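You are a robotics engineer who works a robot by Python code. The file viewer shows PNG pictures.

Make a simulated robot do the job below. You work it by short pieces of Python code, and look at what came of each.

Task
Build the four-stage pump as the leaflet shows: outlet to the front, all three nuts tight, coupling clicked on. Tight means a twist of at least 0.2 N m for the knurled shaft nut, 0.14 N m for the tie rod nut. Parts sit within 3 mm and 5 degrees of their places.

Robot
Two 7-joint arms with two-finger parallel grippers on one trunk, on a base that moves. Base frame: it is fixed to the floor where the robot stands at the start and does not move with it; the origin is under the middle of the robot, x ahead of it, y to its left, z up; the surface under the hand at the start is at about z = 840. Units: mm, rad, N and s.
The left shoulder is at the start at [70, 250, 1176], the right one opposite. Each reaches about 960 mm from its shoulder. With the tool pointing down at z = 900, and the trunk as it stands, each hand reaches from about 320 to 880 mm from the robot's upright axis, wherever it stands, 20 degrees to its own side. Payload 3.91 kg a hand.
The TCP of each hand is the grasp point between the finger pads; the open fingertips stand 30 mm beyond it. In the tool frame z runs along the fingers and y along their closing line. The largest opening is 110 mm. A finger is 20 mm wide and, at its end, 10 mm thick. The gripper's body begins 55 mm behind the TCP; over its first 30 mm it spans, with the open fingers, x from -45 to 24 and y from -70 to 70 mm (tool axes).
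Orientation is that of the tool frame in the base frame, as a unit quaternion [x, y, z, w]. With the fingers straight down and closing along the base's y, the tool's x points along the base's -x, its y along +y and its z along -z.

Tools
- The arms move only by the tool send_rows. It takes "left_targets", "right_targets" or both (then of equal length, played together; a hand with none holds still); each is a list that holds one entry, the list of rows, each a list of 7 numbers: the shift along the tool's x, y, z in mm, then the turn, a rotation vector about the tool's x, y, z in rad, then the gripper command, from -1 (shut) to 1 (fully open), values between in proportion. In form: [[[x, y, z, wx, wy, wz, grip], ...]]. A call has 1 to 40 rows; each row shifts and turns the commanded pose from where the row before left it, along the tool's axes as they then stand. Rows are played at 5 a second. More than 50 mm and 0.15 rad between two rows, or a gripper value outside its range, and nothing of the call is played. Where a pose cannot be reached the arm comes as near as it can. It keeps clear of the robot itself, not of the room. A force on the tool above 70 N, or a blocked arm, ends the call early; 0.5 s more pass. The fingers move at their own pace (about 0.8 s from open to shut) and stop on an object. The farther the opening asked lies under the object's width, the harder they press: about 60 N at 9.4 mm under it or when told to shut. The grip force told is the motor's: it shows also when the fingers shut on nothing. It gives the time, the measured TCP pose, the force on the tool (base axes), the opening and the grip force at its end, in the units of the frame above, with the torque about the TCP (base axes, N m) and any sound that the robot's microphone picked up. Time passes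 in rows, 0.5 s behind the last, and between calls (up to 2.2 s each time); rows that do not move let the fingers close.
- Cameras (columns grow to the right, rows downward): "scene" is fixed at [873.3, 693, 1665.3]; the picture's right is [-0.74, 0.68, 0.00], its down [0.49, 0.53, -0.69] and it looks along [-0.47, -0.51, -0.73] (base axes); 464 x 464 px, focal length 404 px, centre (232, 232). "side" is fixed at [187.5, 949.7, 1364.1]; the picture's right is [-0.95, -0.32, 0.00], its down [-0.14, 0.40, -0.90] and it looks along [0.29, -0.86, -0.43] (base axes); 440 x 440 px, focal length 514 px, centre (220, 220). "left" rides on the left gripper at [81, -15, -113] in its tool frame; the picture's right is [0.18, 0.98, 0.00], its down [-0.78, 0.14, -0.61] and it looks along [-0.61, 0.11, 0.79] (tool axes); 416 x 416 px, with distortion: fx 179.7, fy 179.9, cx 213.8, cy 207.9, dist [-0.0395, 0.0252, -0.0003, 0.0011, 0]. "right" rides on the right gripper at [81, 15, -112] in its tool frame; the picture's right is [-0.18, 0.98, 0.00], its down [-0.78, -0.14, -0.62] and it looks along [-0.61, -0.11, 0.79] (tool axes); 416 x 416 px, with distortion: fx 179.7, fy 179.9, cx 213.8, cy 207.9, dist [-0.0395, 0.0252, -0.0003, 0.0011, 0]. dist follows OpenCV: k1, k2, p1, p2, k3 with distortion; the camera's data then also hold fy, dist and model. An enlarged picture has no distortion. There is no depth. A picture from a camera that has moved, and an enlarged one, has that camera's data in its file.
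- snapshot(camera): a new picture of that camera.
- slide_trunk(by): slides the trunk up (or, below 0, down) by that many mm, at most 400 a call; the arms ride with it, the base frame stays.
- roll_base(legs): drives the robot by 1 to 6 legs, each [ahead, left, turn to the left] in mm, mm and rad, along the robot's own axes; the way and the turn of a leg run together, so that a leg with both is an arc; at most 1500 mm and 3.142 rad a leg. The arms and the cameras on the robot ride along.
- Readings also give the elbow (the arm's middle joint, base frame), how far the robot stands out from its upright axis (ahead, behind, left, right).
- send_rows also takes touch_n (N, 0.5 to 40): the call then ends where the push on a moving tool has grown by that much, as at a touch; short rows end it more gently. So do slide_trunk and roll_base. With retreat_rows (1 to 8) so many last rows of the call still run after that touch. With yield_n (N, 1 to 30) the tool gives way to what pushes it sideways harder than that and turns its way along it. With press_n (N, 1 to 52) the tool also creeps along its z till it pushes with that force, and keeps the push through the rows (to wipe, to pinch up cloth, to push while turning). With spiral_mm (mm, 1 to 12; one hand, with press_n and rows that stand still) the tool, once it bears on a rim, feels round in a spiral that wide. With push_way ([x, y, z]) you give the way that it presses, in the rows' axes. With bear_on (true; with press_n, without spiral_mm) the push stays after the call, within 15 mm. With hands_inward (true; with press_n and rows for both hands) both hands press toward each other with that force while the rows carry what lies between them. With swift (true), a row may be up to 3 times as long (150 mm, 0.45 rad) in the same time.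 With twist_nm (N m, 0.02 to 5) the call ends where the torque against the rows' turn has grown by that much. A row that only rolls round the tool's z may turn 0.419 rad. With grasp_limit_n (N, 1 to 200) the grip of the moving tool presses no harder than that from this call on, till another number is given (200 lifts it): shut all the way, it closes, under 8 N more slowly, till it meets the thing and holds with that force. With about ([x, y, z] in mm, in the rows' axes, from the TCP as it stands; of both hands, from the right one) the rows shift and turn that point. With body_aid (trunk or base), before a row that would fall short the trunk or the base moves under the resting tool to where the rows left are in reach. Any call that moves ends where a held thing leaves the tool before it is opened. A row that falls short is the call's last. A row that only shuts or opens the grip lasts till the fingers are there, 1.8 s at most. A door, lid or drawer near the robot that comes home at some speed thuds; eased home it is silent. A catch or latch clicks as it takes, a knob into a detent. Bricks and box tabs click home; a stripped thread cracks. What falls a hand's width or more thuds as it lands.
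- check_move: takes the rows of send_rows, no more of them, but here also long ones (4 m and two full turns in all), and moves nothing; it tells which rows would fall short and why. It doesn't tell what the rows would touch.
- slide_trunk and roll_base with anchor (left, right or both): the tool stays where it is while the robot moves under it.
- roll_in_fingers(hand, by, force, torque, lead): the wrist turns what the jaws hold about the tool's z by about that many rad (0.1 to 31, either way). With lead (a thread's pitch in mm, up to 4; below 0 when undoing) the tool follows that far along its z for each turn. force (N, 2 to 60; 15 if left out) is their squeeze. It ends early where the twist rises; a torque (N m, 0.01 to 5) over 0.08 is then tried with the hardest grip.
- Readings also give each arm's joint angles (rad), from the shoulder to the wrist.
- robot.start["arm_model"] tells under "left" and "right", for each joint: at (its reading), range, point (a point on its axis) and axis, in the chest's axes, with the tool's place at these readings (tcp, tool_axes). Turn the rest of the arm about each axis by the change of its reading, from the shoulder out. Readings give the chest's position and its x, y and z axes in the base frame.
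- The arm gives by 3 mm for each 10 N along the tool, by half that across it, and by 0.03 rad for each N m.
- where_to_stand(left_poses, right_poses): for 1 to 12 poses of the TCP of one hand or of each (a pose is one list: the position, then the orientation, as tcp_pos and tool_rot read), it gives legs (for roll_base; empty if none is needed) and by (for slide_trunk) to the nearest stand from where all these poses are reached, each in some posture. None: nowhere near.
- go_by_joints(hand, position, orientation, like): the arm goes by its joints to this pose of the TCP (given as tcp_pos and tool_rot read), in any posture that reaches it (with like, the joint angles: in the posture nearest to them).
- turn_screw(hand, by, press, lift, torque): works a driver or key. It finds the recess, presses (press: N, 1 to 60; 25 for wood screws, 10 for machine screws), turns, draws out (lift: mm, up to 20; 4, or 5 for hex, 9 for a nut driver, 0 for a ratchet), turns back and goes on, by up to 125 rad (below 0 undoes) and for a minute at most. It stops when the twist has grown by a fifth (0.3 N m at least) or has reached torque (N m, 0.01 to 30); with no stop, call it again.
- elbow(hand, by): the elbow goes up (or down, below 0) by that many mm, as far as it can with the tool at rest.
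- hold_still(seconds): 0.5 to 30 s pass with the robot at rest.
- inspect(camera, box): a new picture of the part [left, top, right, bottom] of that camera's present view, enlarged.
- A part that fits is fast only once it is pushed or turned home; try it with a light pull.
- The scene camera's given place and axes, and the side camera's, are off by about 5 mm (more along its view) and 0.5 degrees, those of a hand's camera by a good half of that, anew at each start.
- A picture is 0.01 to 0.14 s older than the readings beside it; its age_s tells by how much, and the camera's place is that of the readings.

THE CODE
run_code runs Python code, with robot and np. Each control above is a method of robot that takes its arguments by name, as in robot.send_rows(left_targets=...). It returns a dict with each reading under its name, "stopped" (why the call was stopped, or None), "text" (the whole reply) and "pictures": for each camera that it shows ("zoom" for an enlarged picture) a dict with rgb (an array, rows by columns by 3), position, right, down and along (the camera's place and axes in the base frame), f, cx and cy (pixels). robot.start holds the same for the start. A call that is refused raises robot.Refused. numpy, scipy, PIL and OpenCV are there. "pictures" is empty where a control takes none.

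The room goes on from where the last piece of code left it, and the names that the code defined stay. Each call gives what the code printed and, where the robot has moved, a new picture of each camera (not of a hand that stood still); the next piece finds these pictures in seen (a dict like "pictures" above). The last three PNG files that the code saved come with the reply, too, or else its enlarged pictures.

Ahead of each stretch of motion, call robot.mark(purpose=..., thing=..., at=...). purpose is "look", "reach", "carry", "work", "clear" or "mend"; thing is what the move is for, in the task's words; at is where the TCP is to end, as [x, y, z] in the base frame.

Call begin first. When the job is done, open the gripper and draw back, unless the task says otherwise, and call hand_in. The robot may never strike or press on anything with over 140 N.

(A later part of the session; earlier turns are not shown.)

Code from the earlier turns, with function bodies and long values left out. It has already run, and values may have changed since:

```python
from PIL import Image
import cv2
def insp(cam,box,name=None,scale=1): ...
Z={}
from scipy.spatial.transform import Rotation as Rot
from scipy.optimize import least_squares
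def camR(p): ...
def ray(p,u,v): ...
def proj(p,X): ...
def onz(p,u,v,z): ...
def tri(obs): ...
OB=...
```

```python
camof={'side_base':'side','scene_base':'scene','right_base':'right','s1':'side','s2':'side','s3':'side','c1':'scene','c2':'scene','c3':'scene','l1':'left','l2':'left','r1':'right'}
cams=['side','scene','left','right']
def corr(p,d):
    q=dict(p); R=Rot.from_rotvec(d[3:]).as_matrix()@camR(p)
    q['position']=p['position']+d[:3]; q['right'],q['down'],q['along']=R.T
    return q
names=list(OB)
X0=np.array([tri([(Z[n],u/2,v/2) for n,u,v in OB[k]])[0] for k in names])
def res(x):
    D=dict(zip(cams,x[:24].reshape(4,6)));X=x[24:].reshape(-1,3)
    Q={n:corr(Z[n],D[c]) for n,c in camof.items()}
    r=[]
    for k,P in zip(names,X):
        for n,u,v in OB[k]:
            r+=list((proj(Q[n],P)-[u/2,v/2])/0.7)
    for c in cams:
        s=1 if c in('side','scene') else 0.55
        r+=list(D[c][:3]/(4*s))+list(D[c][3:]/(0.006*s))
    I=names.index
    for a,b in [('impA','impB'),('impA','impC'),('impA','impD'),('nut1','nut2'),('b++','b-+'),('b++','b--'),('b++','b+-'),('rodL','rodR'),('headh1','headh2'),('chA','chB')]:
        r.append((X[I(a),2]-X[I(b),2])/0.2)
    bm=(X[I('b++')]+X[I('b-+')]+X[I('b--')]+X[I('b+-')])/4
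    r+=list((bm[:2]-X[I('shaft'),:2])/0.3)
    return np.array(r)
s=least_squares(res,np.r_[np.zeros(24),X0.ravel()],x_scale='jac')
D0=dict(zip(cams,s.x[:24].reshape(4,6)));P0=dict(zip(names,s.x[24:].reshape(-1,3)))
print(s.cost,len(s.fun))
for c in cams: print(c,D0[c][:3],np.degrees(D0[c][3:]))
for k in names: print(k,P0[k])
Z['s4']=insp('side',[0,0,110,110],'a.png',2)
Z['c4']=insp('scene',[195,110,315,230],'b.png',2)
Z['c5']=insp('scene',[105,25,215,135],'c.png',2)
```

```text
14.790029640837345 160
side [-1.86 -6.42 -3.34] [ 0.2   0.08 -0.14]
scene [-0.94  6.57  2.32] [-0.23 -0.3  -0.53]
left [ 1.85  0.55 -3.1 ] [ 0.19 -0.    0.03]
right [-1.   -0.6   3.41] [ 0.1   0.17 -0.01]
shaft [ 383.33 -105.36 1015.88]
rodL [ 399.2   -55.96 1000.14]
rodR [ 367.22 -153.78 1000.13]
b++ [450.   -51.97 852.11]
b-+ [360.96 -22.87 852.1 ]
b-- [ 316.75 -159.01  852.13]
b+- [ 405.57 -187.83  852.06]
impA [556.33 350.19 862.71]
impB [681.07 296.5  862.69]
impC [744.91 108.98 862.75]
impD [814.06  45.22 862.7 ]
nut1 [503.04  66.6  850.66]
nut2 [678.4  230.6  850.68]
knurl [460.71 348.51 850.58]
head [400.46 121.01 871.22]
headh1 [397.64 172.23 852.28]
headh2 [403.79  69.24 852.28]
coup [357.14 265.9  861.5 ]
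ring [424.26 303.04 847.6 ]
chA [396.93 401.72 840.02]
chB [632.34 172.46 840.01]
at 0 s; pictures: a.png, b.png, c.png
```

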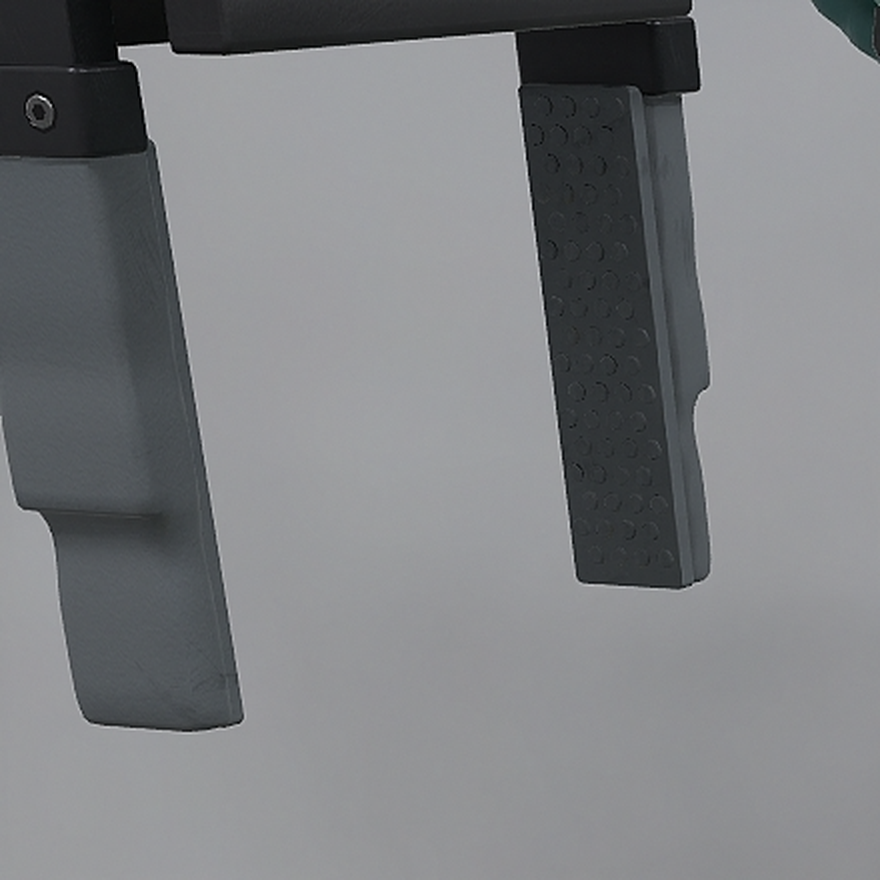

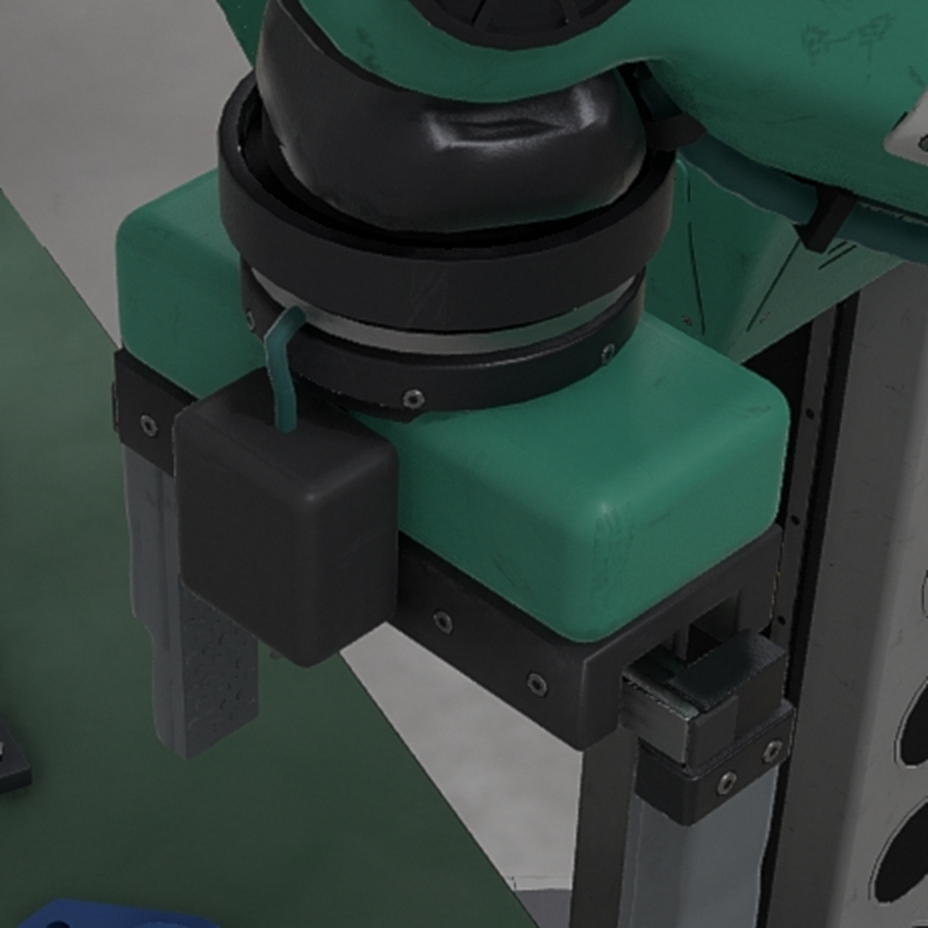

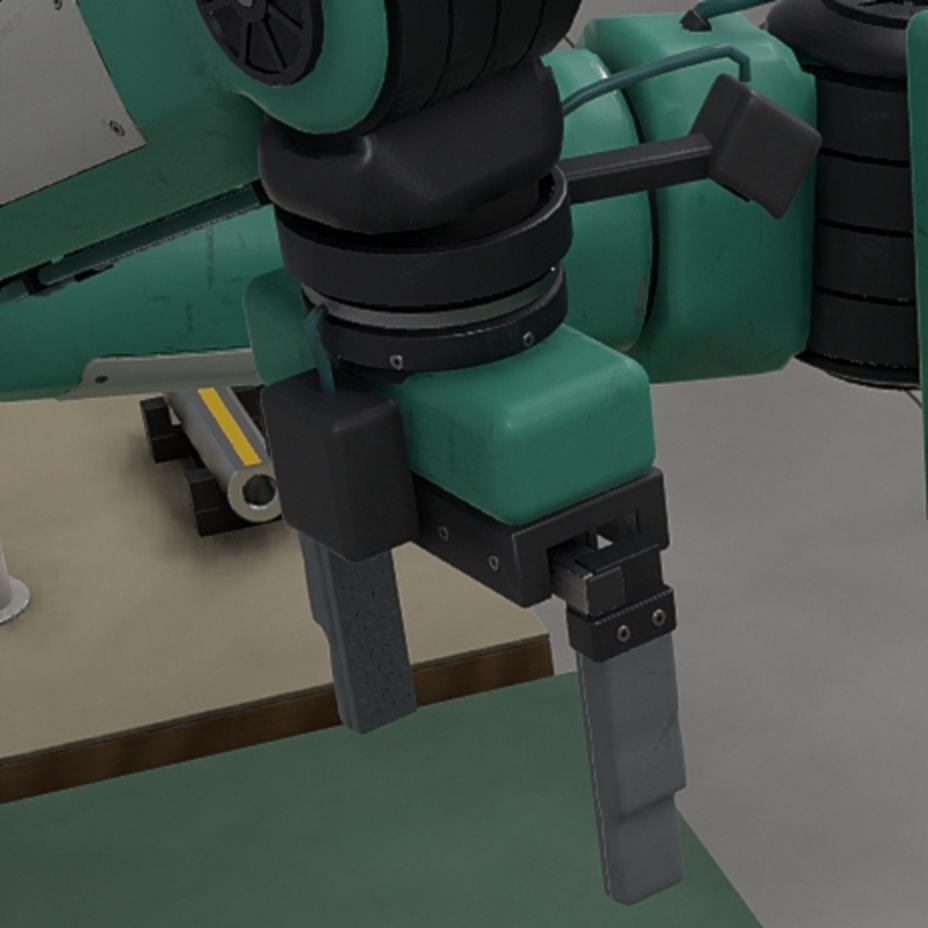

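```python
camof.update(s4='side',c4='scene',c5='scene')
Q={n:corr(Z[n],D0[c]) for n,c in camof.items()}
print('finger check',2*proj(Q['s4'],[[584.9,356.3,1249.9],[564.9,356.3,1249.9],[564.9,466.5,1249.9]]))
print(2*proj(Q['c4'],[[584.9,356.3,1249.9],[564.9,356.3,1249.9]]), 2*proj(Q['c5'],[[433.9,-66.7,1176.8],[413.9,-66.7,1176.8]]))
def zon(p,xy,u,v):
    o,d=ray(p,u,v); t=np.dot(np.array(xy[:2])-o[:2],d[:2])/np.dot(d[:2],d[:2]); X=o+t*d
    return X[2],np.linalg.norm(X[:2]-xy[:2])
S=P0['shaft']
for nm,u,v in [('tip l',447,82),('tip r',479,82),('thread top l',438,192),('thread r',475,194),('thread bot',436,238),('hex top l',423,255),('hex top r',484,256),('rim l',289,503),('rim r',588,510),('ring bot l',286,585),('shaft bot',410,558)]:
    print(nm,np.round(zon(Q['side_base'],S,u/2,v/2),1))
for nm,u,v in [('rod thread bot',332,261),('rod r',363,262),('rod bot',314,656)]:
    print(nm,np.round(zon(Q['side_base'],P0['rodL'],u/2,v/2),1))
for nm,u,v in [('ch rim l',496,590),('r',827,585),('bot l',498,680),('r',825,672)]:
    print(nm,np.round(zon(Q['s2'],P0['chA'],u/2,v/2),1))
for nm,u,v in [('hub l',101,334),('r',195,330),('disc l',49,402),('r',260,385),('hub base',105,395)]:
    print(nm,np.round(zon(Q['s2'],P0['impA'],u/2,v/2),1))
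for nm,u,v in [('boss l',426,208),('r',651,212),('boss bot',425,285)]:
    print(nm,np.round(zon(Q['s3'],P0['head'],u/2,v/2),1))
for nm,u,v in [('coup l',471,742),('r',637,745),('bot',470,815)]:
    print(nm,np.round(zon(Q['s3'],P0['coup'],u/2,v/2),1))
for nm,u,v in [('kn l',444,447),('r',552,445),('bot',445,478)]:
    print(nm,np.round(zon(Q['s2'],P0['knurl'],u/2,v/2),1))
sc=corr(robot.start['pictures']['scene'],D0['scene']);sd=corr(robot.start['pictures']['side'],D0['side'])
print('leaf top left',tri([(sc,73,221),(sd,108,120)]))
zt=tri([(sc,73,221),(sd,108,120)])[0][2]
print('leaf top right',onz(sc,52,117,zt),'bottom left',onz(sc,164,275,841),'foot back',onz(sc,88.5,300,841))
print('table corners',onz(sc,327,315,840),onz(sc,48,441,840),onz(sc,186,111,840),onz(sd,205,418,840),onz(sd,407,213,840))
print('other leaflet top',onz(sc,105,386,zt),onz(sc,211,408,zt), onz(sc,211,408,840),onz(sc,122,463,zt))
```

```text
finger check [[569.23 563.  ]
 [677.25 569.62]
 [241.64 697.59]]
[[176.   754.64]
 [251.33 707.19]] [[353.91 722.03]
 [412.94 696.48]]
tip l [1013.9    3.8]
tip r [1014.2    4. ]
thread top l [985.5   4.4]
thread r [985.4   4.7]
thread bot [973.5   4.3]
hex top l [968.8   7.2]
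hex top r [969.3   7.8]
rim l [900.5  37.7]
rim r [903.   37.9]
ring bot l [877.4  37.5]
shaft bot [886.4   6.2]
rod thread bot [983.    3.6]
rod r [983.1   3.7]
rod bot [878.7   3.5]
ch rim l [867.4  37.2]
r [865.8  38.1]
bot l [841.2  37.8]
r [840.2  37.8]
hub l [864.2  11.7]
r [861.5  11.9]
disc l [846.1  26.5]
r [842.   27.1]
hub base [845.2  12.3]
boss l [870.   21.7]
r [870.8  21.9]
boss bot [852.6  21.6]
coup l [853.8  13.9]
r [854.7  14. ]
bot [838.7  13.8]
kn l [850.1  13.1]
r [848.4  13.8]
bot [840.5  13.2]
leaf top left (array([ 715.94,   61.63, 1100.57]), array([2.11, 2.11]))
leaf top right [ 568.01 -333.48 1100.57] bottom left [571.53 114.22 841.  ] foot back [751.16  49.53 841.  ]
table corners [362.01 473.28 840.  ] [967.64 281.77 840.  ] [  23.28 -483.01  840.  ] [360.77 480.94 840.  ] [ 114.72 -276.65  840.  ]
other leaflet top [ 845.48  400.53 1100.57] [ 755.53  526.88 1100.57] [701.84 447.52 840.  ] [ 881.27  501.22 1100.57]
at 0 s; pictures: none, as the robot has not moved
```

```python
from scipy import ndimage as ndi
from PIL import ImageDraw
print(robot.start['left_tool_rot'],robot.start['left_tcp_pos'])
def projfull(p,X):
    c=(np.asarray(X,float)-p['position'])@camR(p)
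    x,y=c[0]/c[2],c[1]/c[2]
    if 'dist' in p:
        k1,k2,p1,p2,k3=p['dist'];r2=x*x+y*y;g=1+k1*r2+k2*r2*r2
        x,y=x*g+2*p1*x*y+p2*(r2+2*x*x),y*g+p1*(r2+2*y*y)+2*p2*x*y
    return np.array([p['cx']+p['f']*x,p['cy']+p.get('fy',p['f'])*y])
def zoomat(cam,X,size=None,full=None):
    if full is None: full=robot.snapshot(camera=cam)['pictures'][cam]
    W=full['rgb'].shape[0]
    if size is None: size=int(np.ceil(W/6))
    u,v=projfull(full,X)
    l=int(np.clip(round(u-size/2),0,W-size));t=int(np.clip(round(v-size/2),0,W-size))
    p=robot.inspect(camera=cam,box=[l,t,l+size,t+size])['pictures']['zoom'];p['cam']=cam
    return p
def rectify(p,c,half,n=440,z=None):
    # top view of the plane z=c[2]; up = +x, left = +y
    g=(np.arange(n)+.5-n/2)*2*half/n
    X=np.stack([c[0]-g[:,None]+0*g[None,:],c[1]-g[None,:]+0*g[:,None],np.full((n,n),c[2])],-1)
    uv=proj(p,X)-0.5
    return cv2.remap(p['rgb'],uv[...,0].astype(np.float32),uv[...,1].astype(np.float32),cv2.INTER_CUBIC)
def circ(c,r,a0=0,a1=360,n=72):
    a=np.radians(np.linspace(a0,a1,n,endpoint=False))
    N=np.stack([np.cos(a),np.sin(a),0*a],-1);T=np.stack([-np.sin(a),np.cos(a),0*a],-1)
    return np.asarray(c)+r*N,T
def hexa(c,af,ang,m=8):
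    # ang: azimuth (deg) of a flat's normal
    P=[];T=[]
    for k in range(6):
        a=np.radians(ang+60*k);n=np.array([np.cos(a),np.sin(a),0]);t=np.array([-np.sin(a),np.cos(a),0])
        for s_ in np.linspace(-.7,.7,m): P.append(np.asarray(c)+n*af/2+t*s_*af/2*0.57735);T.append(t)
    return np.array(P),np.array(T)
def edges(p,P,T,w,sig=0.8,sign=0):
    if '_g' not in p: p['_g']=ndi.gaussian_filter(p['rgb'].astype(float),(sig,sig,0))
    G=p['_g'];uv=proj(p,P);t=proj(p,P+0.01*T)-uv;t/=np.linalg.norm(t,axis=1)[:,None];nn=np.stack([-t[:,1],t[:,0]],-1)
    s_=np.arange(-w,w+.01,.1);S_=uv[:,None]+s_[None,:,None]*nn[:,None]-0.5
    V=np.stack([ndi.map_coordinates(G[...,k],[S_[...,1],S_[...,0]],order=3,mode='nearest') for k in range(3)],-1)
    dV=np.gradient(V,axis=1)*10
    g=np.linalg.norm(dV,axis=2) if sign==0 else sign*dV.sum(2)/1.73
    i=g.argmax(1);H=G.shape[0]
    ok=(i>1)&(i<len(s_)-2)&(uv>2).all(1)&(uv<H-2).all(1)
    return uv+s_[i][:,None]*nn,nn,g.max(1)*ok
def fit(ps,model,x0,ws=(5,3,2),sign=0,gmin=3):
    if isinstance(ps,dict): ps=[ps]
    x=np.array(x0,float)
    for w in ws:
        P,T=model(x);E=[edges(p,P,T,w,sign=sign) for p in ps]
        def f(x):
            P,T=model(x)
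            return np.concatenate([((proj(p,P)-e)*n).sum(1)[g>gmin] for p,(e,n,g) in zip(ps,E)])
        s_=least_squares(f,x,loss='cauchy',f_scale=0.5);x=s_.x
    return x,np.median(abs(s_.fun)),len(s_.fun)
def crop(p,X,half,curves=(),out=300,gain=1.0):
    u,v=proj(p,X);k=out/(2*half)
    M=np.array([[k,0,-(u-half)*k+0.5*k-0.5],[0,k,-(v-half)*k+0.5*k-0.5]])
    a=cv2.warpAffine(p['rgb'],M,(out,out),flags=cv2.INTER_CUBIC)
    im=Image.fromarray(np.clip(a*gain,0,255).astype(np.uint8));d=ImageDraw.Draw(im)
    for C in curves:
        for q in (proj(p,np.atleast_2d(C))-[u-half,v-half])*k: d.rectangle([q[0]-.5,q[1]-.5,q[0]+.5,q[1]+.5],fill=(255,0,255))
    return np.array(im)
def tile(ims,nc,name):
    ims=list(ims)
    while len(ims)%nc: ims.append(ims[0]*0)
    Image.fromarray(np.vstack([np.hstack(ims[i:i+nc]) for i in range(0,len(ims),nc)])).save(name)
F0=robot.start['pictures'];ZZ={};ims=[];OBS=[]
for k in ['impA','impB','impC','impD']:
    for c in ['side','scene','left']:
        raw=zoomat(c,P0[k],full=F0[c]);ZZ[k,c]=raw;p=corr(raw,D0[c]);z=P0[k][2]
        best=None
        for a0 in (0,20,40):
            r=fit(p,lambda x:hexa([x[0],x[1],z],x[2],x[3]),[*P0[k][:2],14.5,a0],ws=(4,3,2),sign=1)
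            if best is None or r[1]/r[2]<best[1]/best[2]: best=r
        x=best[0];print(k,c,x[:3],round(x[3]%60,1),round(best[1],2),best[2])
        OBS.append((k,raw,proj(p,[x[0],x[1],z]),0))
        ims.append(crop(p,P0[k],p['f']/np.linalg.norm(p['position']-P0[k])*18,[hexa([x[0],x[1],z],x[2],x[3])[0]],250,1.5))
tile(ims,3,'a.png')
```

```text
[0.0, 1.0, 0.0, 0.0] [574.9, 411.4, 1279.9]
impA side [556.06 350.77  14.39] 14.1 0.05 48
impA scene [556.67 350.21  14.23] 13.7 0.07 48
impA left [556.64 350.27  14.26] 13.9 0.05 48
impB side [680.87 296.96  14.36] 2.3 0.05 48
impB scene [681.24 296.39  14.27] 2.6 0.05 48
impB left [681.38 296.48  14.16] 2.4 0.01 48
impC side [745.02 109.31  14.33] 11.1 0.08 48
impC scene [745.08 109.06  14.21] 10.9 0.03 48
impC left [745.48 108.63  14.24] 10.7 0.07 48
impD side [814.23  45.45  14.38] 20.9 0.07 48
impD scene [813.86  45.42  14.2 ] 21.1 0.05 48
impD left [814.64  44.75  14.22] 21.0 0.01 48
at 0 s; pictures: a.png
```

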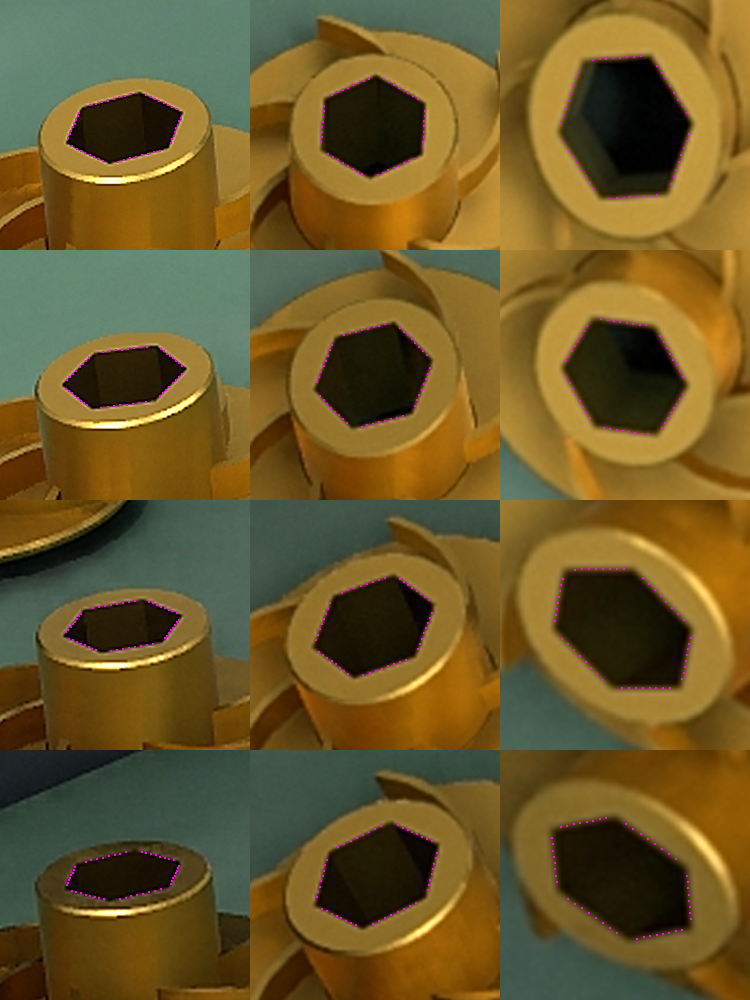

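```python
P0['chC']=onz(Q['c1'],312/2,552/2,840)
ims=[]
def scl(p,X): return p['f']/np.linalg.norm(p['position']-X)
def dofit(k,cs,kind,size,z=None,half=12,ws=(4,3,2),sign=0,name=None):
    for c in cs:
        if (k,c) not in ZZ: ZZ[k,c]=zoomat(c,P0[k],full=F0[c])
        raw=ZZ[k,c];p=corr(raw,D0[c]);zz=P0[k][2] if z is None else z
        if kind=='hex':
            m=lambda x:hexa([x[0],x[1],zz],x[2],x[3]);rs=[fit(p,m,[*P0[k][:2],size,a0],ws=ws,sign=sign) for a0 in (0,20,40)]
            r=min(rs,key=lambda r:r[1]/r[2]**2);r[0][3]%=60
        else:
            m=lambda x:circ([x[0],x[1],zz],x[2]/2);r=fit(p,m,[*P0[k][:2],size],ws=ws,sign=sign)
        x=r[0];print(k,c,x,round(r[1],2),r[2])
        OBS.append((name or k,raw,proj(p,[x[0],x[1],zz]),0))
        ims.append(crop(p,[x[0],x[1],zz],scl(p,P0[k])*half,[m(x)[0]],200,1.6))
dofit('nut1',['side','scene','left','right'],'hex',11.5,sign=0)
dofit('nut2',['side','scene','left'],'hex',11.5,sign=0)
dofit('knurl',['side','scene','left','right'],'circ',10,sign=1,half=18)
dofit('headh1',['side','scene','right'],'circ',9,sign=1)
dofit('headh2',['scene','right'],'circ',9,sign=1)
dofit('b++',['side','scene','right'],'hex',11,sign=-1)
dofit('b-+',['scene','right'],'hex',11,sign=-1)
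dofit('b--',['side','right'],'hex',11,sign=-1)
dofit('b+-',['scene','right'],'hex',11,sign=-1)
tile(ims,5,'a.png')
ims=[]
for k in ['shaft','rodL','rodR']:
    for c in ['side','scene','right']:
        ZZ[k,c]=zoomat(c,P0[k]-[0,0,25],full=F0[c]);p=corr(ZZ[k,c],D0[c])
        ims.append(crop(p,P0[k]-[0,0,3],scl(p,P0[k])*10,[circ(P0[k],2.5,n=16)[0]],250,1.4))
for c in ['side','scene','right']:
    p=corr(ZZ['shaft',c],D0[c]);X=P0['shaft']-[0,0,46]
    ims.append(crop(p,X,scl(p,X)*14,[],250,1.4))
tile(ims,3,'b.png')
```

```text
nut1 side [501.59  66.9   10.55  29.21] 0.14 41
nut1 scene [503.34  66.81   7.98  42.33] 0.17 48
nut1 left [503.23  66.14  13.08  28.36] 0.05 48
nut1 right [501.76  66.6   10.55  28.1 ] 0.06 31
nut2 side [679.56 228.77  13.03  29.66] 0.06 24
nut2 scene [678.45 230.76  13.09  28.99] 0.05 48
nut2 left [678.64 230.72   7.99   3.41] 0.2 48
knurl side [460.39 348.96  10.58] 0.09 72
knurl scene [460.89 348.6   10.42] 0.1 72
knurl left [460.95 348.53  10.49] 0.01 72
knurl right [461.3  348.56  10.47] 0.09 72
headh1 side [397.4  172.45   8.95] 0.05 72
headh1 scene [397.57 172.43   8.73] 0.01 72
headh1 right [397.95 172.54   8.85] 0.01 72
headh2 scene [403.75  69.29   8.68] 0.09 72
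headh2 right [404.02  69.35   8.85] 0.01 72
b++ side [450.11 -52.63  11.42  11.4 ] 0.09 48
b++ scene [449.93 -51.98  11.44  12.36] 0.01 48
b++ right [450.01 -51.96  11.38  11.71] 0.01 48
b-+ scene [361.02 -22.95  11.42  11.98] 0.01 48
b-+ right [361.35 -22.88  11.35  11.81] 0.02 48
b-- side [ 316.76 -159.47   11.35   12.91] 0.07 48
b-- right [ 316.94 -158.8    11.34   11.78] 0.02 48
b+- scene [ 405.63 -187.76   11.44   12.34] 0.05 48
b+- right [ 405.63 -187.78   11.34   12.01] 0.01 48
at 0 s; pictures: a.png, b.png
```

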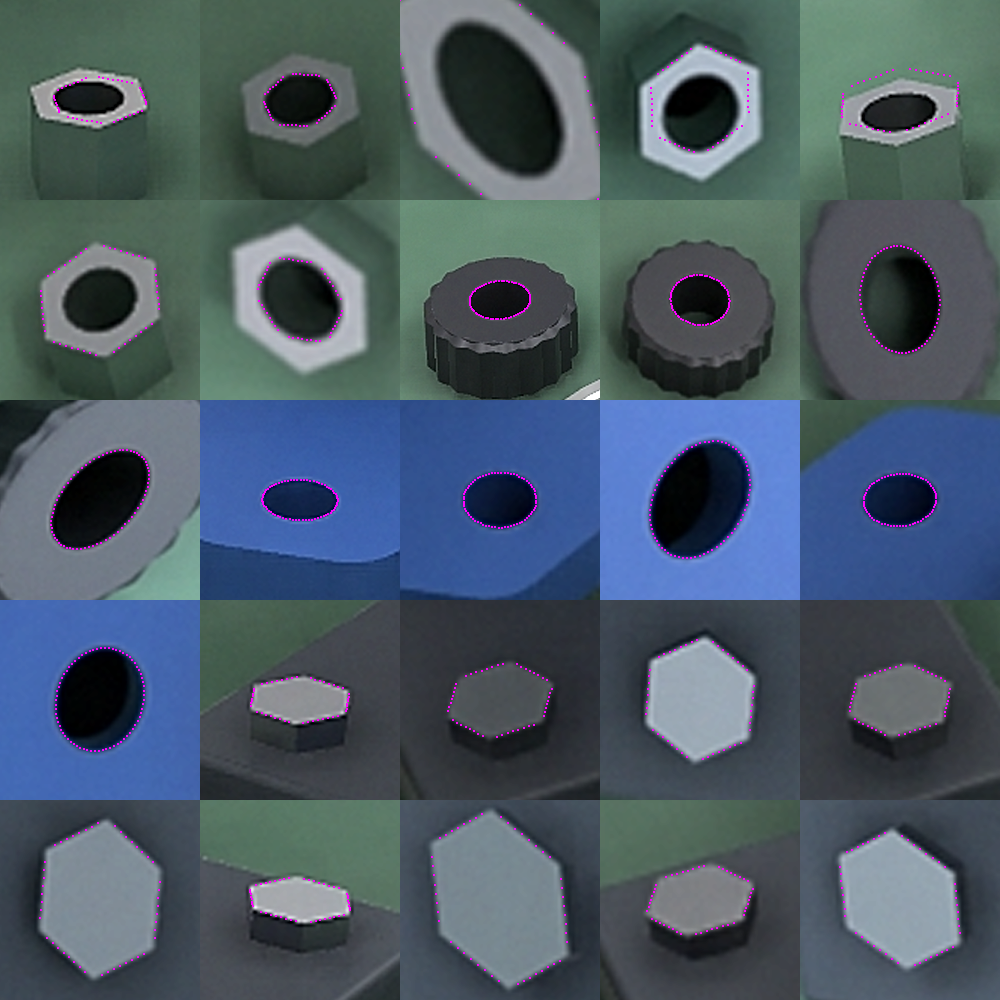

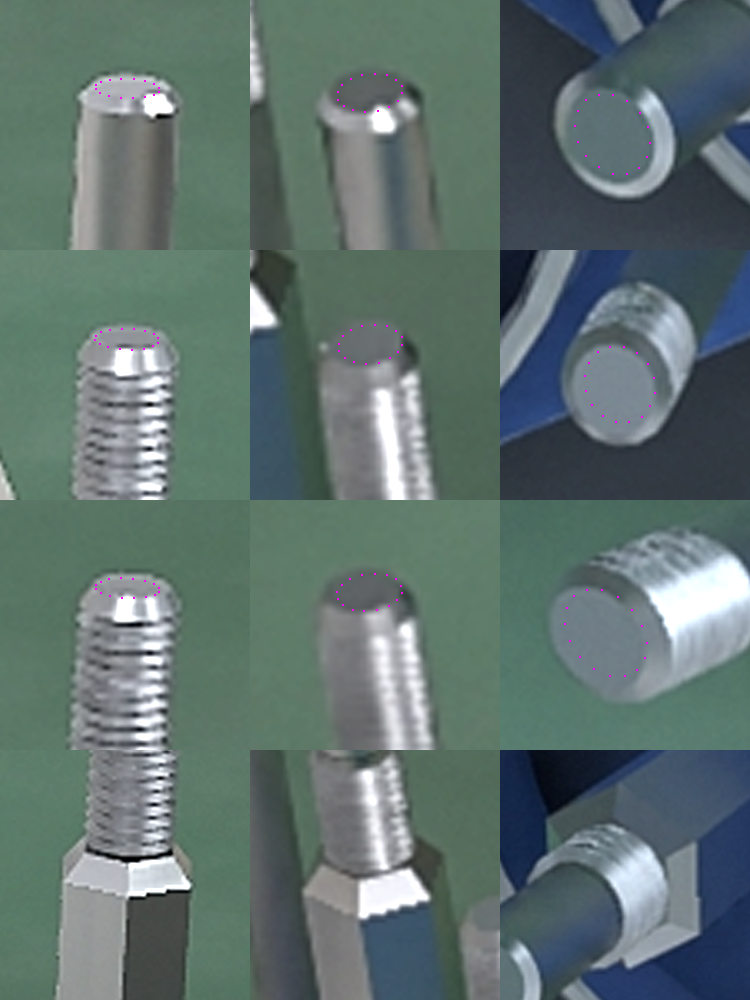

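```python
OBS=[o for o in OBS if o[0] not in('nut1','nut2')]
ims=[]
dofit('nut1',['side','scene','left','right'],'circ',8.4,sign=1)
dofit('nut2',['side','scene','left'],'circ',8.4,sign=1)
for k in ['shaft','rodL','rodR']:
    dofit(k,['scene','right'],'circ',5.8,ws=(2,1.5,1.5),half=8)
tile(ims,5,'a.png')
ims=[]
def hexedges(c,af,ang,camp,zs):
    P=[]
    v=(camp-c)[:2];v/=np.linalg.norm(v)
    for k in range(6):
        a=np.radians(ang+30+60*k)
        n1=np.array([np.cos(a-np.pi/6),np.sin(a-np.pi/6)]);n2=np.array([np.cos(a+np.pi/6),np.sin(a+np.pi/6)])
        if n1@v>0 or n2@v>0: P.append(k)
    return P
for c in ['side','scene','right']:
    p=corr(zoomat(c,P0['shaft']-[0,0,70],full=F0[c]),D0[c]);rs=[]
    for a0 in range(0,60,6):
        ks=hexedges(P0['shaft'],13.5,a0,p['position'],0)
        def m(x,ks=ks):
            w=np.cross([0,0,1],P0['shaft']-p['position']);w/=np.linalg.norm(w);cc=P0['shaft']+w*x[0]
            P=np.array([[cc[0]+x[1]/1.732*np.cos(np.radians(x[2]+30+60*k)),cc[1]+x[1]/1.732*np.sin(np.radians(x[2]+30+60*k)),z] for k in ks for z in np.linspace(935,966,20)])
            return P,P*0+[0,0,1]
        try:
            r=fit(p,m,[0,13.5,a0],ws=(2.5,2),gmin=1.5);sc_=edges(p,*m(r[0]),0.6)[2].sum();rs.append((sc_,r,m))
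        except Exception as e: pass
    sc_,r,m=max(rs,key=lambda t:t[0]);print(c,r)
    X=P0['shaft']-[0,0,60];ims.append(crop(p,X,scl(p,X)*22,[m(r[0])[0]],330,1.6))
tile(ims,3,'b.png')
# fingertips
ims=[]
tipL=np.array([574.9,411.4,1249.9]);tipR=np.array([423.9,-11.8,1176.8])
FT={}
for nm,X,c in [('Ls1',tipL-[0,55.1,0],'side'),('Ls2',tipL+[0,55.1,0],'side'),('Lc1',tipL-[0,55.1,0],'scene'),('Rc1',tipR-[0,55,0],'scene'),('Ll1',tipL-[0,55.1,0],'left'),('Ll2',tipL+[0,55.1,0],'left'),('Rr1',tipR-[0,55,0],'right'),('Rr2',tipR+[0,55,0],'right')]:
    FT[nm]=(zoomat(c,X,full=F0[c]),X);p=corr(FT[nm][0],D0[c])
    C=np.array([X+[a,0,0] for a in np.linspace(-10,10,11)]+[X+[a,0,b] for a in(-10,10) for b in range(2,20,2)])
    ims.append(crop(p,X+[0,0,5],scl(p,X)*18,[C],250,1.6))
tile(ims,4,'c.png')
```

```text
nut1 side [503.02  66.93   8.41] 0.09 72
nut1 scene [503.33  66.81   8.23] 0.01 72
nut1 left [503.25  66.13   8.38] 0.05 72
nut1 right [503.22  66.58   8.34] 0.01 72
nut2 side [678.23 231.21   8.47] 0.1 72
nut2 scene [678.44 230.77   8.33] 0.01 72
nut2 left [678.64 230.73   8.25] 0.01 72
shaft scene [ 383.28 -105.66    5.79] 0.11 71
shaft right [ 383.43 -105.58    5.93] 0.08 59
rodL scene [399.44 -56.27   5.8 ] 0.12 62
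rodL right [399.5  -56.47   5.92] 0.01 49
rodR scene [ 367.47 -154.34    5.89] 0.09 69
rodR right [ 367.41 -154.44    5.87] 0.09 65
side (array([-0.21, 14.06, 11.63]), np.float64(0.10513507050371201), 80)
scene (array([ 0.09, 15.9 , 29.15]), np.float64(0.13761516375902116), 60)
right (array([ 0.  , 13.91, 11.71]), np.float64(0.0921323807484077), 77)
at 0 s; pictures: a.png, b.png, c.png
```

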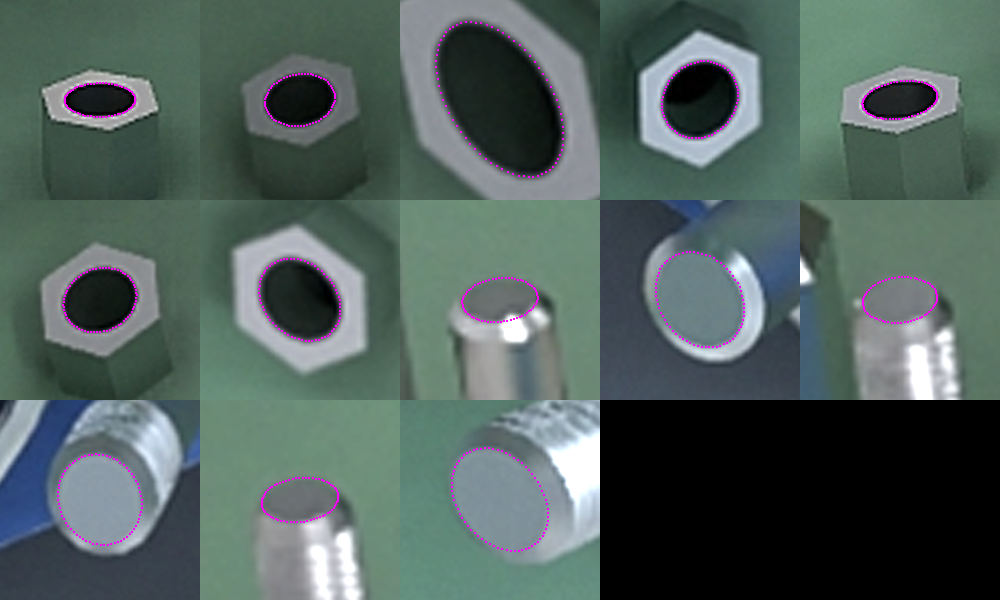

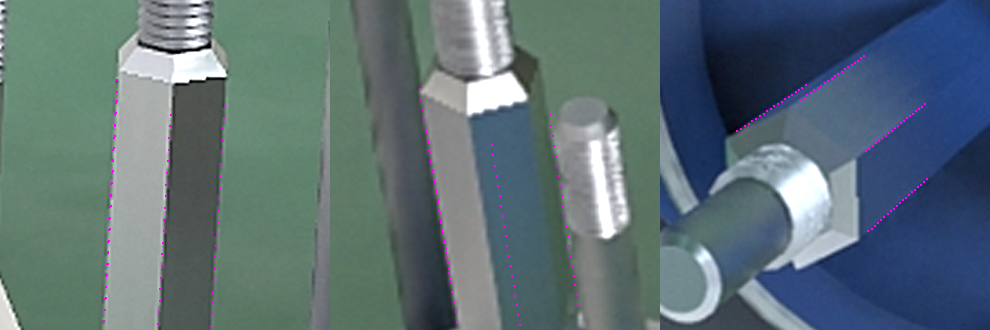

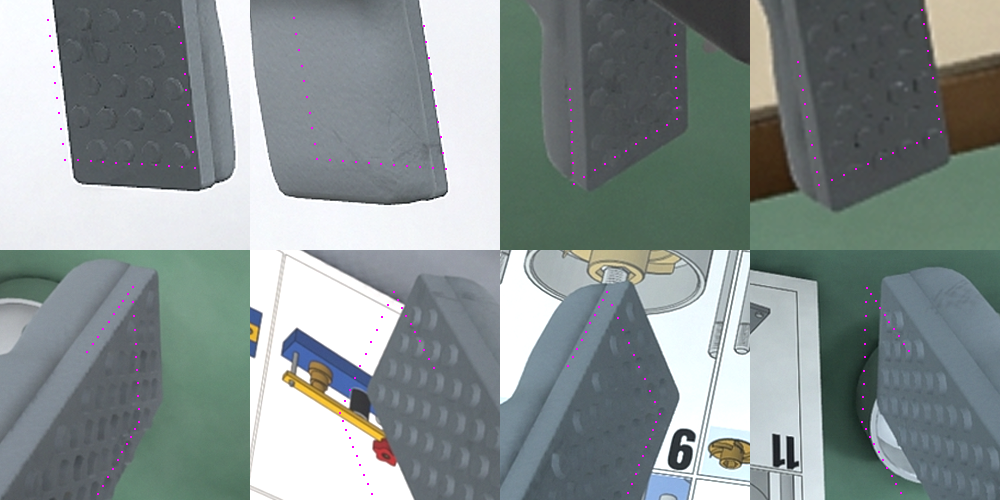

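```python
picks={'Ls1':[(10,73,183),(-10,201,190)],'Ls2':[(-10,198,195)],'Lc1':[(10,87,191),(-10,189,129)],'Rc1':[(10,82,212),(-10,201,161)],
'Ll1':[(-10,158,18),(10,161,176)],'Ll2':[(-10,169,22),(10,118,145)],'Rr1':[(-10,131,27),(10,180,149)],'Rr2':[(-10,132,29),(10,128,186)]}
FIX=[]
for nm,l in picks.items():
    raw,X=FT[nm];p=corr(raw,D0[raw['cam']]);half=scl(p,X)*18;c0=proj(p,X+[0,0,5])
    for dx,u,v in l: FIX.append((nm,raw,c0-half+np.array([u,v])/250*2*half,X+[dx,0,0]))
def cor2(p,d):
    q={k:v for k,v in p.items()};R0=camR(p);R=R0@Rot.from_rotvec(d[3:6]).as_matrix()
    q['position']=p['position']+R0@d[:3];q['right'],q['down'],q['along']=R.T;return q
nm2=sorted(set(o[0] for o in OBS))
def res2(x,show=False):
    D=dict(zip(cams,x[:24].reshape(4,6)));e=x[24:32];X=dict(zip(nm2,x[32:].reshape(-1,3)));r=[]
    for k,raw,uv,_ in OBS: r+=list((proj(cor2(raw,D[raw['cam']]),X[k])-uv)/0.2)
    if show: print('rms',np.std(r)*0.2)
    for nm,raw,uv,P in FIX:
        PP=P+(e[:3] if nm[0]=='L' else e[3:6])+[0,e[7]*(1 if nm[2]=='2' else -1),-e[6]]
        d=(proj(cor2(raw,D[raw['cam']]),PP)-uv)/scl(raw,P);r+=list(d/0.25)
        if show: print(nm,d)
    for c in cams:
        s=1 if c in('side','scene') else 0.55
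        r+=list(D[c][:3]/(np.array([3,3,6])*s))+list(D[c][3:]/(0.006*s))
    r+=list(e/np.array([.7]*6+[.5,.3]))
    for a,b in [('impA','impB'),('impA','impC'),('impA','impD'),('nut1','nut2'),('b++','b-+'),('b++','b--'),('b++','b+-'),('rodL','rodR'),('headh1','headh2')]:
        r.append((X[a][2]-X[b][2])/0.05)
    r+=list(((X['b++']+X['b-+']+X['b--']+X['b+-'])/4-X['shaft'])[:2]/0.1)
    return np.array(r)
s=least_squares(res2,np.r_[np.zeros(32),np.array([P0[k] for k in nm2]).ravel()],x_scale='jac',loss='soft_l1')
res2(s.x,True)
D=dict(zip(cams,s.x[:24].reshape(4,6)));P1=dict(zip(nm2,s.x[32:].reshape(-1,3)))
print(s.cost,len(s.fun),s.x[24:32])
for c in cams: print(c,D[c][:3],np.degrees(D[c][3:]))
for k in nm2: print(k,P1[k],P1[k]-P0[k])
r=robot.snapshot(camera='left');print(r['text']);print(r.keys())
```

```text
rms 0.03515711503222101
Ls1 [-0.22 -0.1 ]
Ls1 [0.15 0.11]
Ls2 [ 0.05 -0.06]
Lc1 [-0.04  0.28]
Lc1 [ 0.07 -0.13]
Rc1 [-0.19  0.07]
Rc1 [ 0.17 -0.19]
Ll1 [-0.13  0.13]
Ll1 [ 0.14 -3.31]
Ll2 [0.19 0.21]
Ll2 [-0.48  0.01]
Rr1 [-0.04  0.43]
Rr1 [0.15 0.16]
Rr2 [ 0.06 -0.15]
Rr2 [-0.18 -3.77]
46.356830018642 159 [-0.87  0.19 -0.08  0.32  0.31 -0.35  0.22  0.55]
side [ 2.04 -3.    7.17] [-0.25  0.27  0.01]
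scene [ 4.12  1.34 -5.5 ] [0.11 0.05 0.69]
left [-2.96  1.64  2.44] [0.08 0.2  0.19]
right [-2.7   3.3  -6.02] [ 0.16 -0.05 -0.02]
b++ [449.79 -54.97 854.4 ] [-0.21 -3.    2.29]
b+- [ 405.27 -191.23  854.4 ] [-0.3  -3.41  2.34]
b-+ [360.88 -25.82 854.41] [-0.09 -2.95  2.31]
b-- [ 316.31 -162.15  854.4 ] [-0.44 -3.15  2.27]
headh1 [397.6  169.95 854.48] [-0.04 -2.27  2.2 ]
headh2 [403.68  66.6  854.48] [-0.11 -2.63  2.2 ]
impA [556.87 347.88 864.46] [ 0.55 -2.32  1.75]
impB [681.49 294.05 864.46] [ 0.42 -2.45  1.77]
impC [745.25 106.34 864.46] [ 0.34 -2.64  1.72]
impD [814.1   42.65 864.47] [ 0.04 -2.57  1.77]
knurl [461.09 346.23 852.46] [ 0.38 -2.28  1.88]
nut1 [503.2   63.86 852.49] [ 0.16 -2.73  1.83]
nut2 [678.65 228.34 852.49] [ 0.24 -2.26  1.81]
rodL [ 399.2   -59.27 1002.3 ] [ 0.01 -3.31  2.16]
rodR [ 366.98 -157.75 1002.3 ] [-0.24 -3.97  2.17]
shaft [ 383.06 -108.54 1018.26] [-0.28 -3.18  2.38]
taken
dict_keys(['stopped', 'text', 'taken', 'pictures'])
at 0 s; pictures: none, as the robot has not moved
```

```python
FIX=[f for i,f in enumerate(FIX) if i not in (8,14)]
s=least_squares(res2,s.x,x_scale='jac',loss='soft_l1')
D=dict(zip(cams,s.x[:24].reshape(4,6)));P1=dict(zip(nm2,s.x[32:].reshape(-1,3)))
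print(s.cost,s.x[24:32]);print({k:P1[k] for k in ['shaft','impA','impC']})
def C(raw): return cor2(raw,D[raw['cam']])
dl=P1['impA']-P0['impA']
for k in ['chA','chB','chC','head','coup']: P1[k]=P0[k]+dl
ims=[]
A=P1['impA']
for c in ['side','scene']:
    p=C(ZZ['impA',c]);ims.append(crop(p,A-[0,0,14],scl(p,A)*32,[circ(A-[0,0,12],26.8,n=90)[0],circ(A-[0,0,19],26.8,n=40)[0]],480,1.6))
for k in ['chA','chB','chC']:
    ps=[]
    for c in ['side','scene','left']:
        ZZ[k,c]=zoomat(c,P1[k]+[0,0,15],full=F0[c]);ps.append(C(ZZ[k,c]))
    m=lambda x:circ(x[:3],x[3]/2)
    r=fit(ps[:2],m,[*(P1[k]+[0,0,26.5]),75.5],ws=(5,3,2));print(k,'rim outer',r);P1[k+'top']=r[0][:3]
    if k=='chA':
        r2=fit(ps,m,[*(P1[k]),29],ws=(5,3,2));print('hole',r2)
        for p in ps[:2]: ims.append(crop(p,P1[k]+[0,0,13],scl(p,P1[k])*45,[m(r[0])[0],circ(r[0][:3]-[0,0,24],r[0][3]/2)[0]],480,1.6))
tile(ims,2,'a.png')
ps=[C(zoomat(c,P1['shaft']-[0,0,115],full=F0[c])) for c in ['side','scene','right']]
r=fit(ps,m,[*(P1['shaft']-[0,0,114.5]),75.5],ws=(5,3,2));print('base rim',r)
tile([crop(p,r[0][:3],scl(p,r[0][:3])*45,[m(r[0])[0]],480,1.6) for p in ps],2,'b.png')
```

```text
18.9283824081174 [-0.8   0.26 -0.05  0.28  0.22 -0.41  0.23  0.54]
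{'shaft': array([ 383.09, -108.59, 1018.27]), 'impA': array([556.95, 347.91, 864.46]), 'impC': array([745.34, 106.34, 864.46])}
chA rim outer (array([397.34, 399.56, 868.36,  75.68]), np.float64(0.09942820261925578), 144)
hole (array([397.38, 399.69, 842.58,  29.66]), np.float64(0.1011608895607049), 189)
chB rim outer (array([632.6 , 170.3 , 868.42,  75.71]), np.float64(0.09882459029891416), 144)
chC rim outer (array([811.68, 184.38, 868.44,  75.67]), np.float64(0.10304362890973218), 129)
base rim (array([ 383.07, -108.6 ,  903.4 ,   75.59]), np.float64(0.17525601548404107), 176)
at 0 s; pictures: a.png, b.png
```

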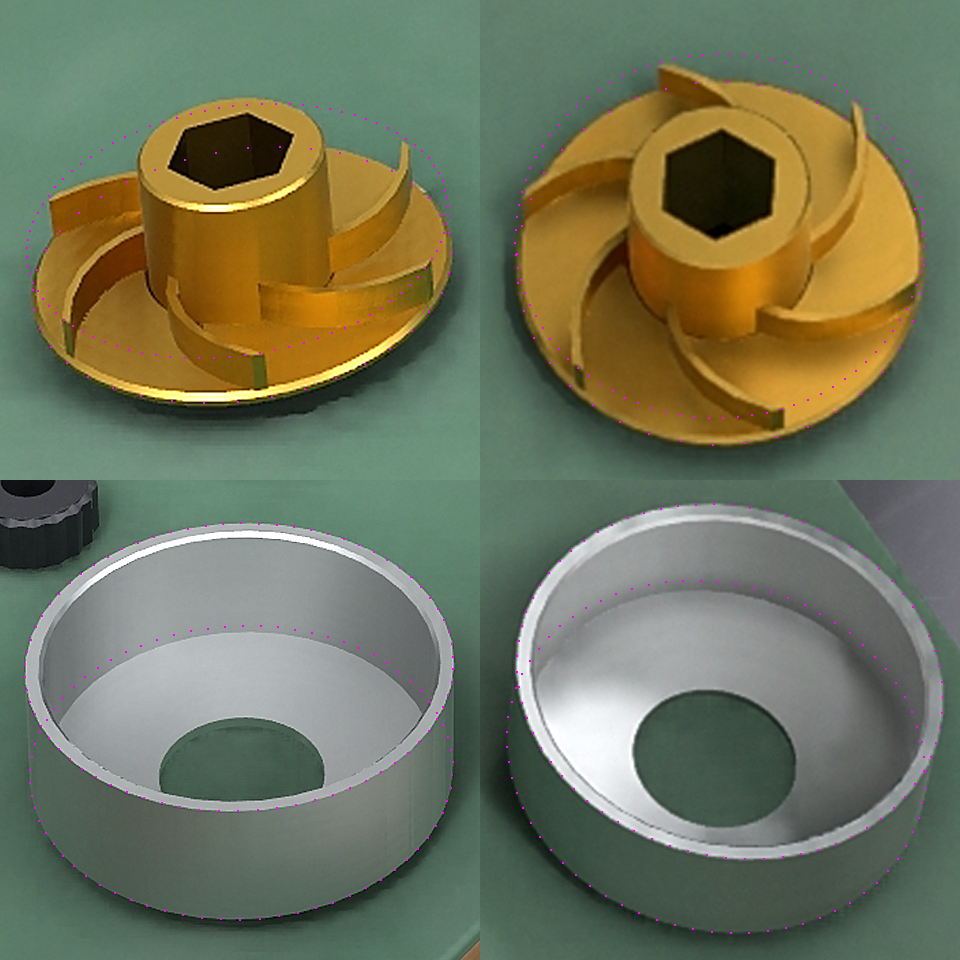

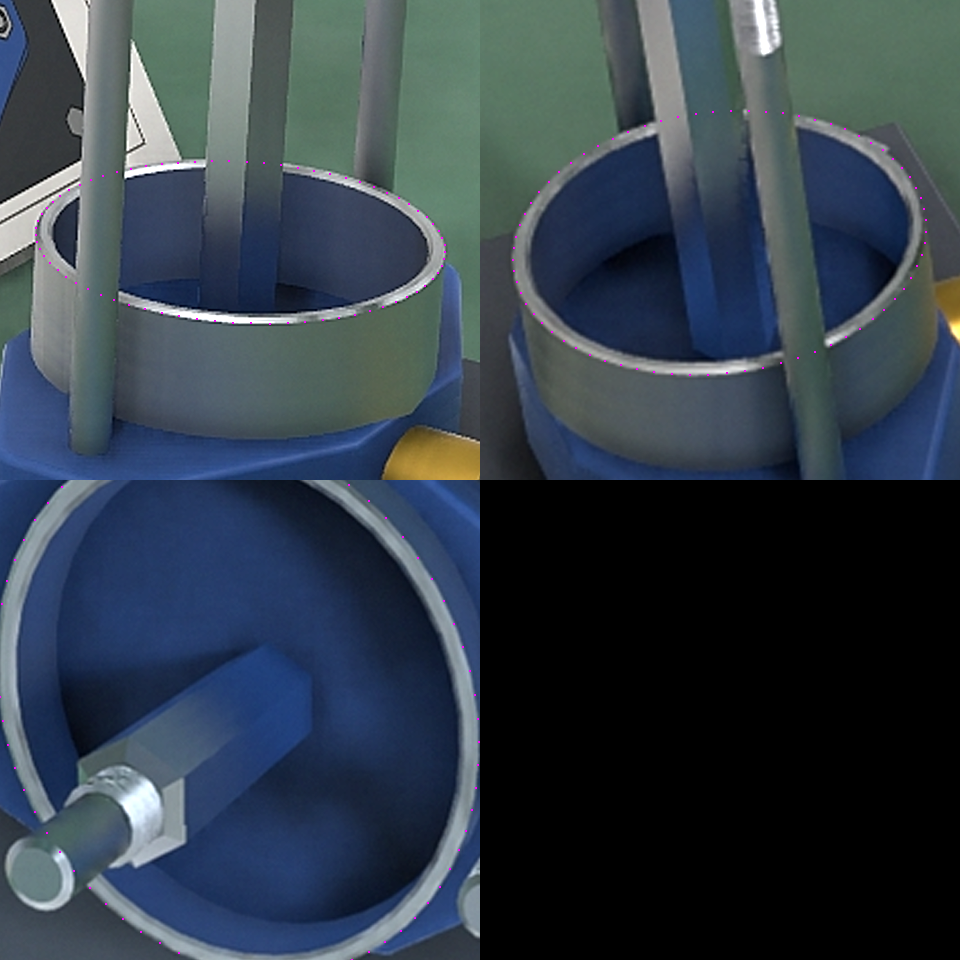

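```python
from scipy.spatial.transform import Slerp
def RT(psi,th=0):
    a=np.radians(psi);R0=np.array([[np.cos(a),np.sin(a),0],[np.sin(a),-np.cos(a),0],[0,0,-1]]).T
    return R0@Rot.from_rotvec([0,np.radians(th),0]).as_matrix()
last=robot.start;LOG=[]
def meas(h='left',r=None):
    r=r or last
    return np.array(r[h+'_tcp_pos'],float),Rot.from_quat(r[h+'_tool_rot']).as_matrix()
CMD={'left':meas('left'),'right':meas('right')};GRIP={'left':1.0,'right':1.0}
def gv(w): return float(np.clip(w/55-1,-1,1))
def torows(start,poses,grips):
    p,R=start;rows=[]
    for (q,S),g in zip(poses,grips):
        rows.append([*map(float,R.T@(q-p)),*map(float,Rot.from_matrix(R.T@S).as_rotvec()),float(g)]);p,R=q,S
    return rows
def rounded(pts,rad):
    pts=[np.array(p,float) for p in pts];out=[pts[0]]
    for i in range(1,len(pts)-1):
        a,b,c=pts[i-1:i+2];la,lc=np.linalg.norm(a-b),np.linalg.norm(c-b);r=rad[i-1] if hasattr(rad,'__len__') else rad
        A=b+(a-b)*min(r/la,0.5 if i>1 else .8);Cc=b+(c-b)*min(r/lc,0.5 if i<len(pts)-2 else .8)
        out+=[(1-t)**2*A+2*t*(1-t)*b+t*t*Cc for t in np.linspace(0,1,20)]
    out=np.array(out+[pts[-1]]);s=np.r_[0,np.cumsum(np.linalg.norm(np.diff(out,axis=0),axis=1))]
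    return out,s
def plan(start,pts,Rf,rad=60,span=(0,1),vmax=42,wmax=0.14,n=None):
    # Rf: end orientation or function of 0..1; span: the part of the way over which the hand turns
    out,s=rounded([start[0]]+list(pts),rad);L=max(s[-1],1e-6)
    if not callable(Rf):
        sl=Slerp([0,1],Rot.from_matrix([start[1],Rf]));Rf=lambda t:sl(t).as_matrix()
    else:
        R_=Rf;e=Rot.from_matrix(R_(0).T@start[1]).as_rotvec();Rf=lambda t:R_(t)@Rot.from_rotvec(e*(1-t)).as_matrix()
    u=np.linspace(0,1,401);tt=lambda u:float(np.clip((u-span[0])/(span[1]-span[0]),0,1))
    Rs=Rot.from_matrix([Rf(tt(a)) for a in u]);dw=(Rs[:-1].inv()*Rs[1:]).magnitude()
    cost=np.r_[0,np.cumsum(np.maximum(dw/wmax,L/400/vmax))]
    N=n or int(np.ceil(cost[-1]+1.8))
    w=np.ones(N)
    if N>=4: w[0]=w[-1]=.35;w[1]=w[-2]=.75
    us=np.interp(np.cumsum(w)/w.sum()*cost[-1],cost,u)
    return [(np.array([np.interp(a*L,s,out[:,k]) for k in range(3)]),Rf(tt(a))) for a in us]
def ang(psi0,th0,psi1,th1): return lambda t:RT(psi0+(psi1-psi0)*t,th0+(th1-th0)*t)
# obstacles as points
def quad(a,b,c,n=50,m=60):
    a,b,c=map(np.array,(a,b,c));return np.array([a+(b-a)*i+(c-a)*j for i in np.linspace(0,1,n) for j in np.linspace(0,1,m)])
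def cyl(c,r,z0,z1): return np.vstack([circ([c[0],c[1],z],r,n=24)[0] for z in np.linspace(z0,z1,max(2,int((z1-z0)/5)))])
SH=P1['shaft'].copy()
OBST={'leaf':quad([571.5,112,841],[716,59,1102],[423,-283,841]),'leaf2':quad([702,445,840],[845,398,1102],[830,840,840]),
'shaft':cyl(SH,7,880,1018.3),'rodL':cyl(P1['rodL'],4,880,1002.3),'rodR':cyl(P1['rodR'],4,880,1002.3),'ring':cyl(SH,35,880,903.4)}
for k in ['chA','chB','chC']: OBST[k]=cyl(P1[k],38,841,868.4)
for k in ['impA','impB','impC','impD']: OBST[k]=cyl(P1[k],12,841,864.5)
OBST['head']=cyl(P1['head'],22,841,873);OBST['coup']=cyl(P1['coup'],14,841,863)
def boxd(P,lo,hi): return np.linalg.norm(np.maximum(0,np.maximum(np.array(lo)-P,P-np.array(hi))),axis=1).min()
def clear(poses,w=40,lim=45):
    best={}
    for i,(p,R) in enumerate(poses):
        for k,O in OBST.items():
            P=(O-p)@R
            d={'body':boxd(P,[-25,-70,-105],[25,70,-55]),'box':boxd(P,[-45,-18,-105],[-24,18,-58]),'cam':boxd(P,[40,-35,-150],[110,5,-100]),
               'fing':min(boxd(P*[1,s_,1],[-10,w/2,a],[10,w/2+t,b]) for s_ in(1,-1) for a,b,t in((0,30,10),(-55,0,15))),
               'wrist':np.linalg.norm(P-np.c_[0*P[:,:2],np.clip(P[:,2],-190,-140)],axis=1).min()-62}
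            j=min(d,key=d.get)
            if d[j]<lim and(k not in best or d[j]<best[k][0]): best[k]=(round(float(d[j]),1),j,i)
    return best
TH=35
def imp_pose(top,psi,th=TH,deep=11.5):
    # the lowest fingertip corner 3 mm behind the hub's axis and deep below its top
    R=RT(psi,th);f=np.array([np.cos(np.radians(psi)),np.sin(np.radians(psi)),0])
    return np.array(top)-3*f-[0,0,deep]-R@[-10,0,30],R
gC=imp_pose(P1['impC'],-79.1);gD=imp_pose(P1['impD'],-69.0);seat1=imp_pose([*SH[:2],903.4],-18.1)
print(gC[0],clear([gC]));print(gD[0],clear([gD]));print(seat1[0],clear([seat1],30))
pl=plan(CMD['left'],[gC[0]+[-25,70,150],gC[0]+[0,0,55]],ang(-180,0,-79.1,TH),span=(0,.9))
print(len(pl),clear(pl,110))
pr=plan(CMD['right'],[[340,-400,1180]],RT(200),n=len(pl))
r=robot.check_move(left_targets=[torows(CMD['left'],pl,[0]*40)],right_targets=[torows(CMD['right'],pr,[1]*40)]);print(r)
for nm,g in [('C',gC),('D',gD),('chC',(P1['chCtop']+[0,0,60],RT(-110))),('chC',(P1['chCtop']+[0,0,15],RT(-110)))]:
    p2=pl+plan(pl[-1],[g[0]],g[1]);print(nm,robot.check_move(left_targets=[torows(CMD['left'],p2,[0]*40)])['text'])
```

```text
[743.06 118.14 883.27] {'chC': (26.8, 'fing', 0), 'impC': (8.0, 'fing', 0)}
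[809.89  53.86 883.28] {'chC': (42.6, 'box', 0), 'impC': (42.1, 'box', 0), 'impD': (8.1, 'fing', 0)}
[ 371.67 -104.86  922.21] {'shaft': (8.0, 'fing', 0), 'rodL': (18.2, 'fing', 0), 'rodR': (18.1, 'fing', 0), 'ring': (6.7, 'fing', 0)}
17 {'leaf': (38.4, 'body', 16)}
{'stopped': None, 'text': 'every row is in reach', 'every row is in reach': '', 'pictures': {}}
C every row is in reach
D every row is in reach
chC every row is in reach
chC every row is in reach
at 0 s; pictures: scene, side
```

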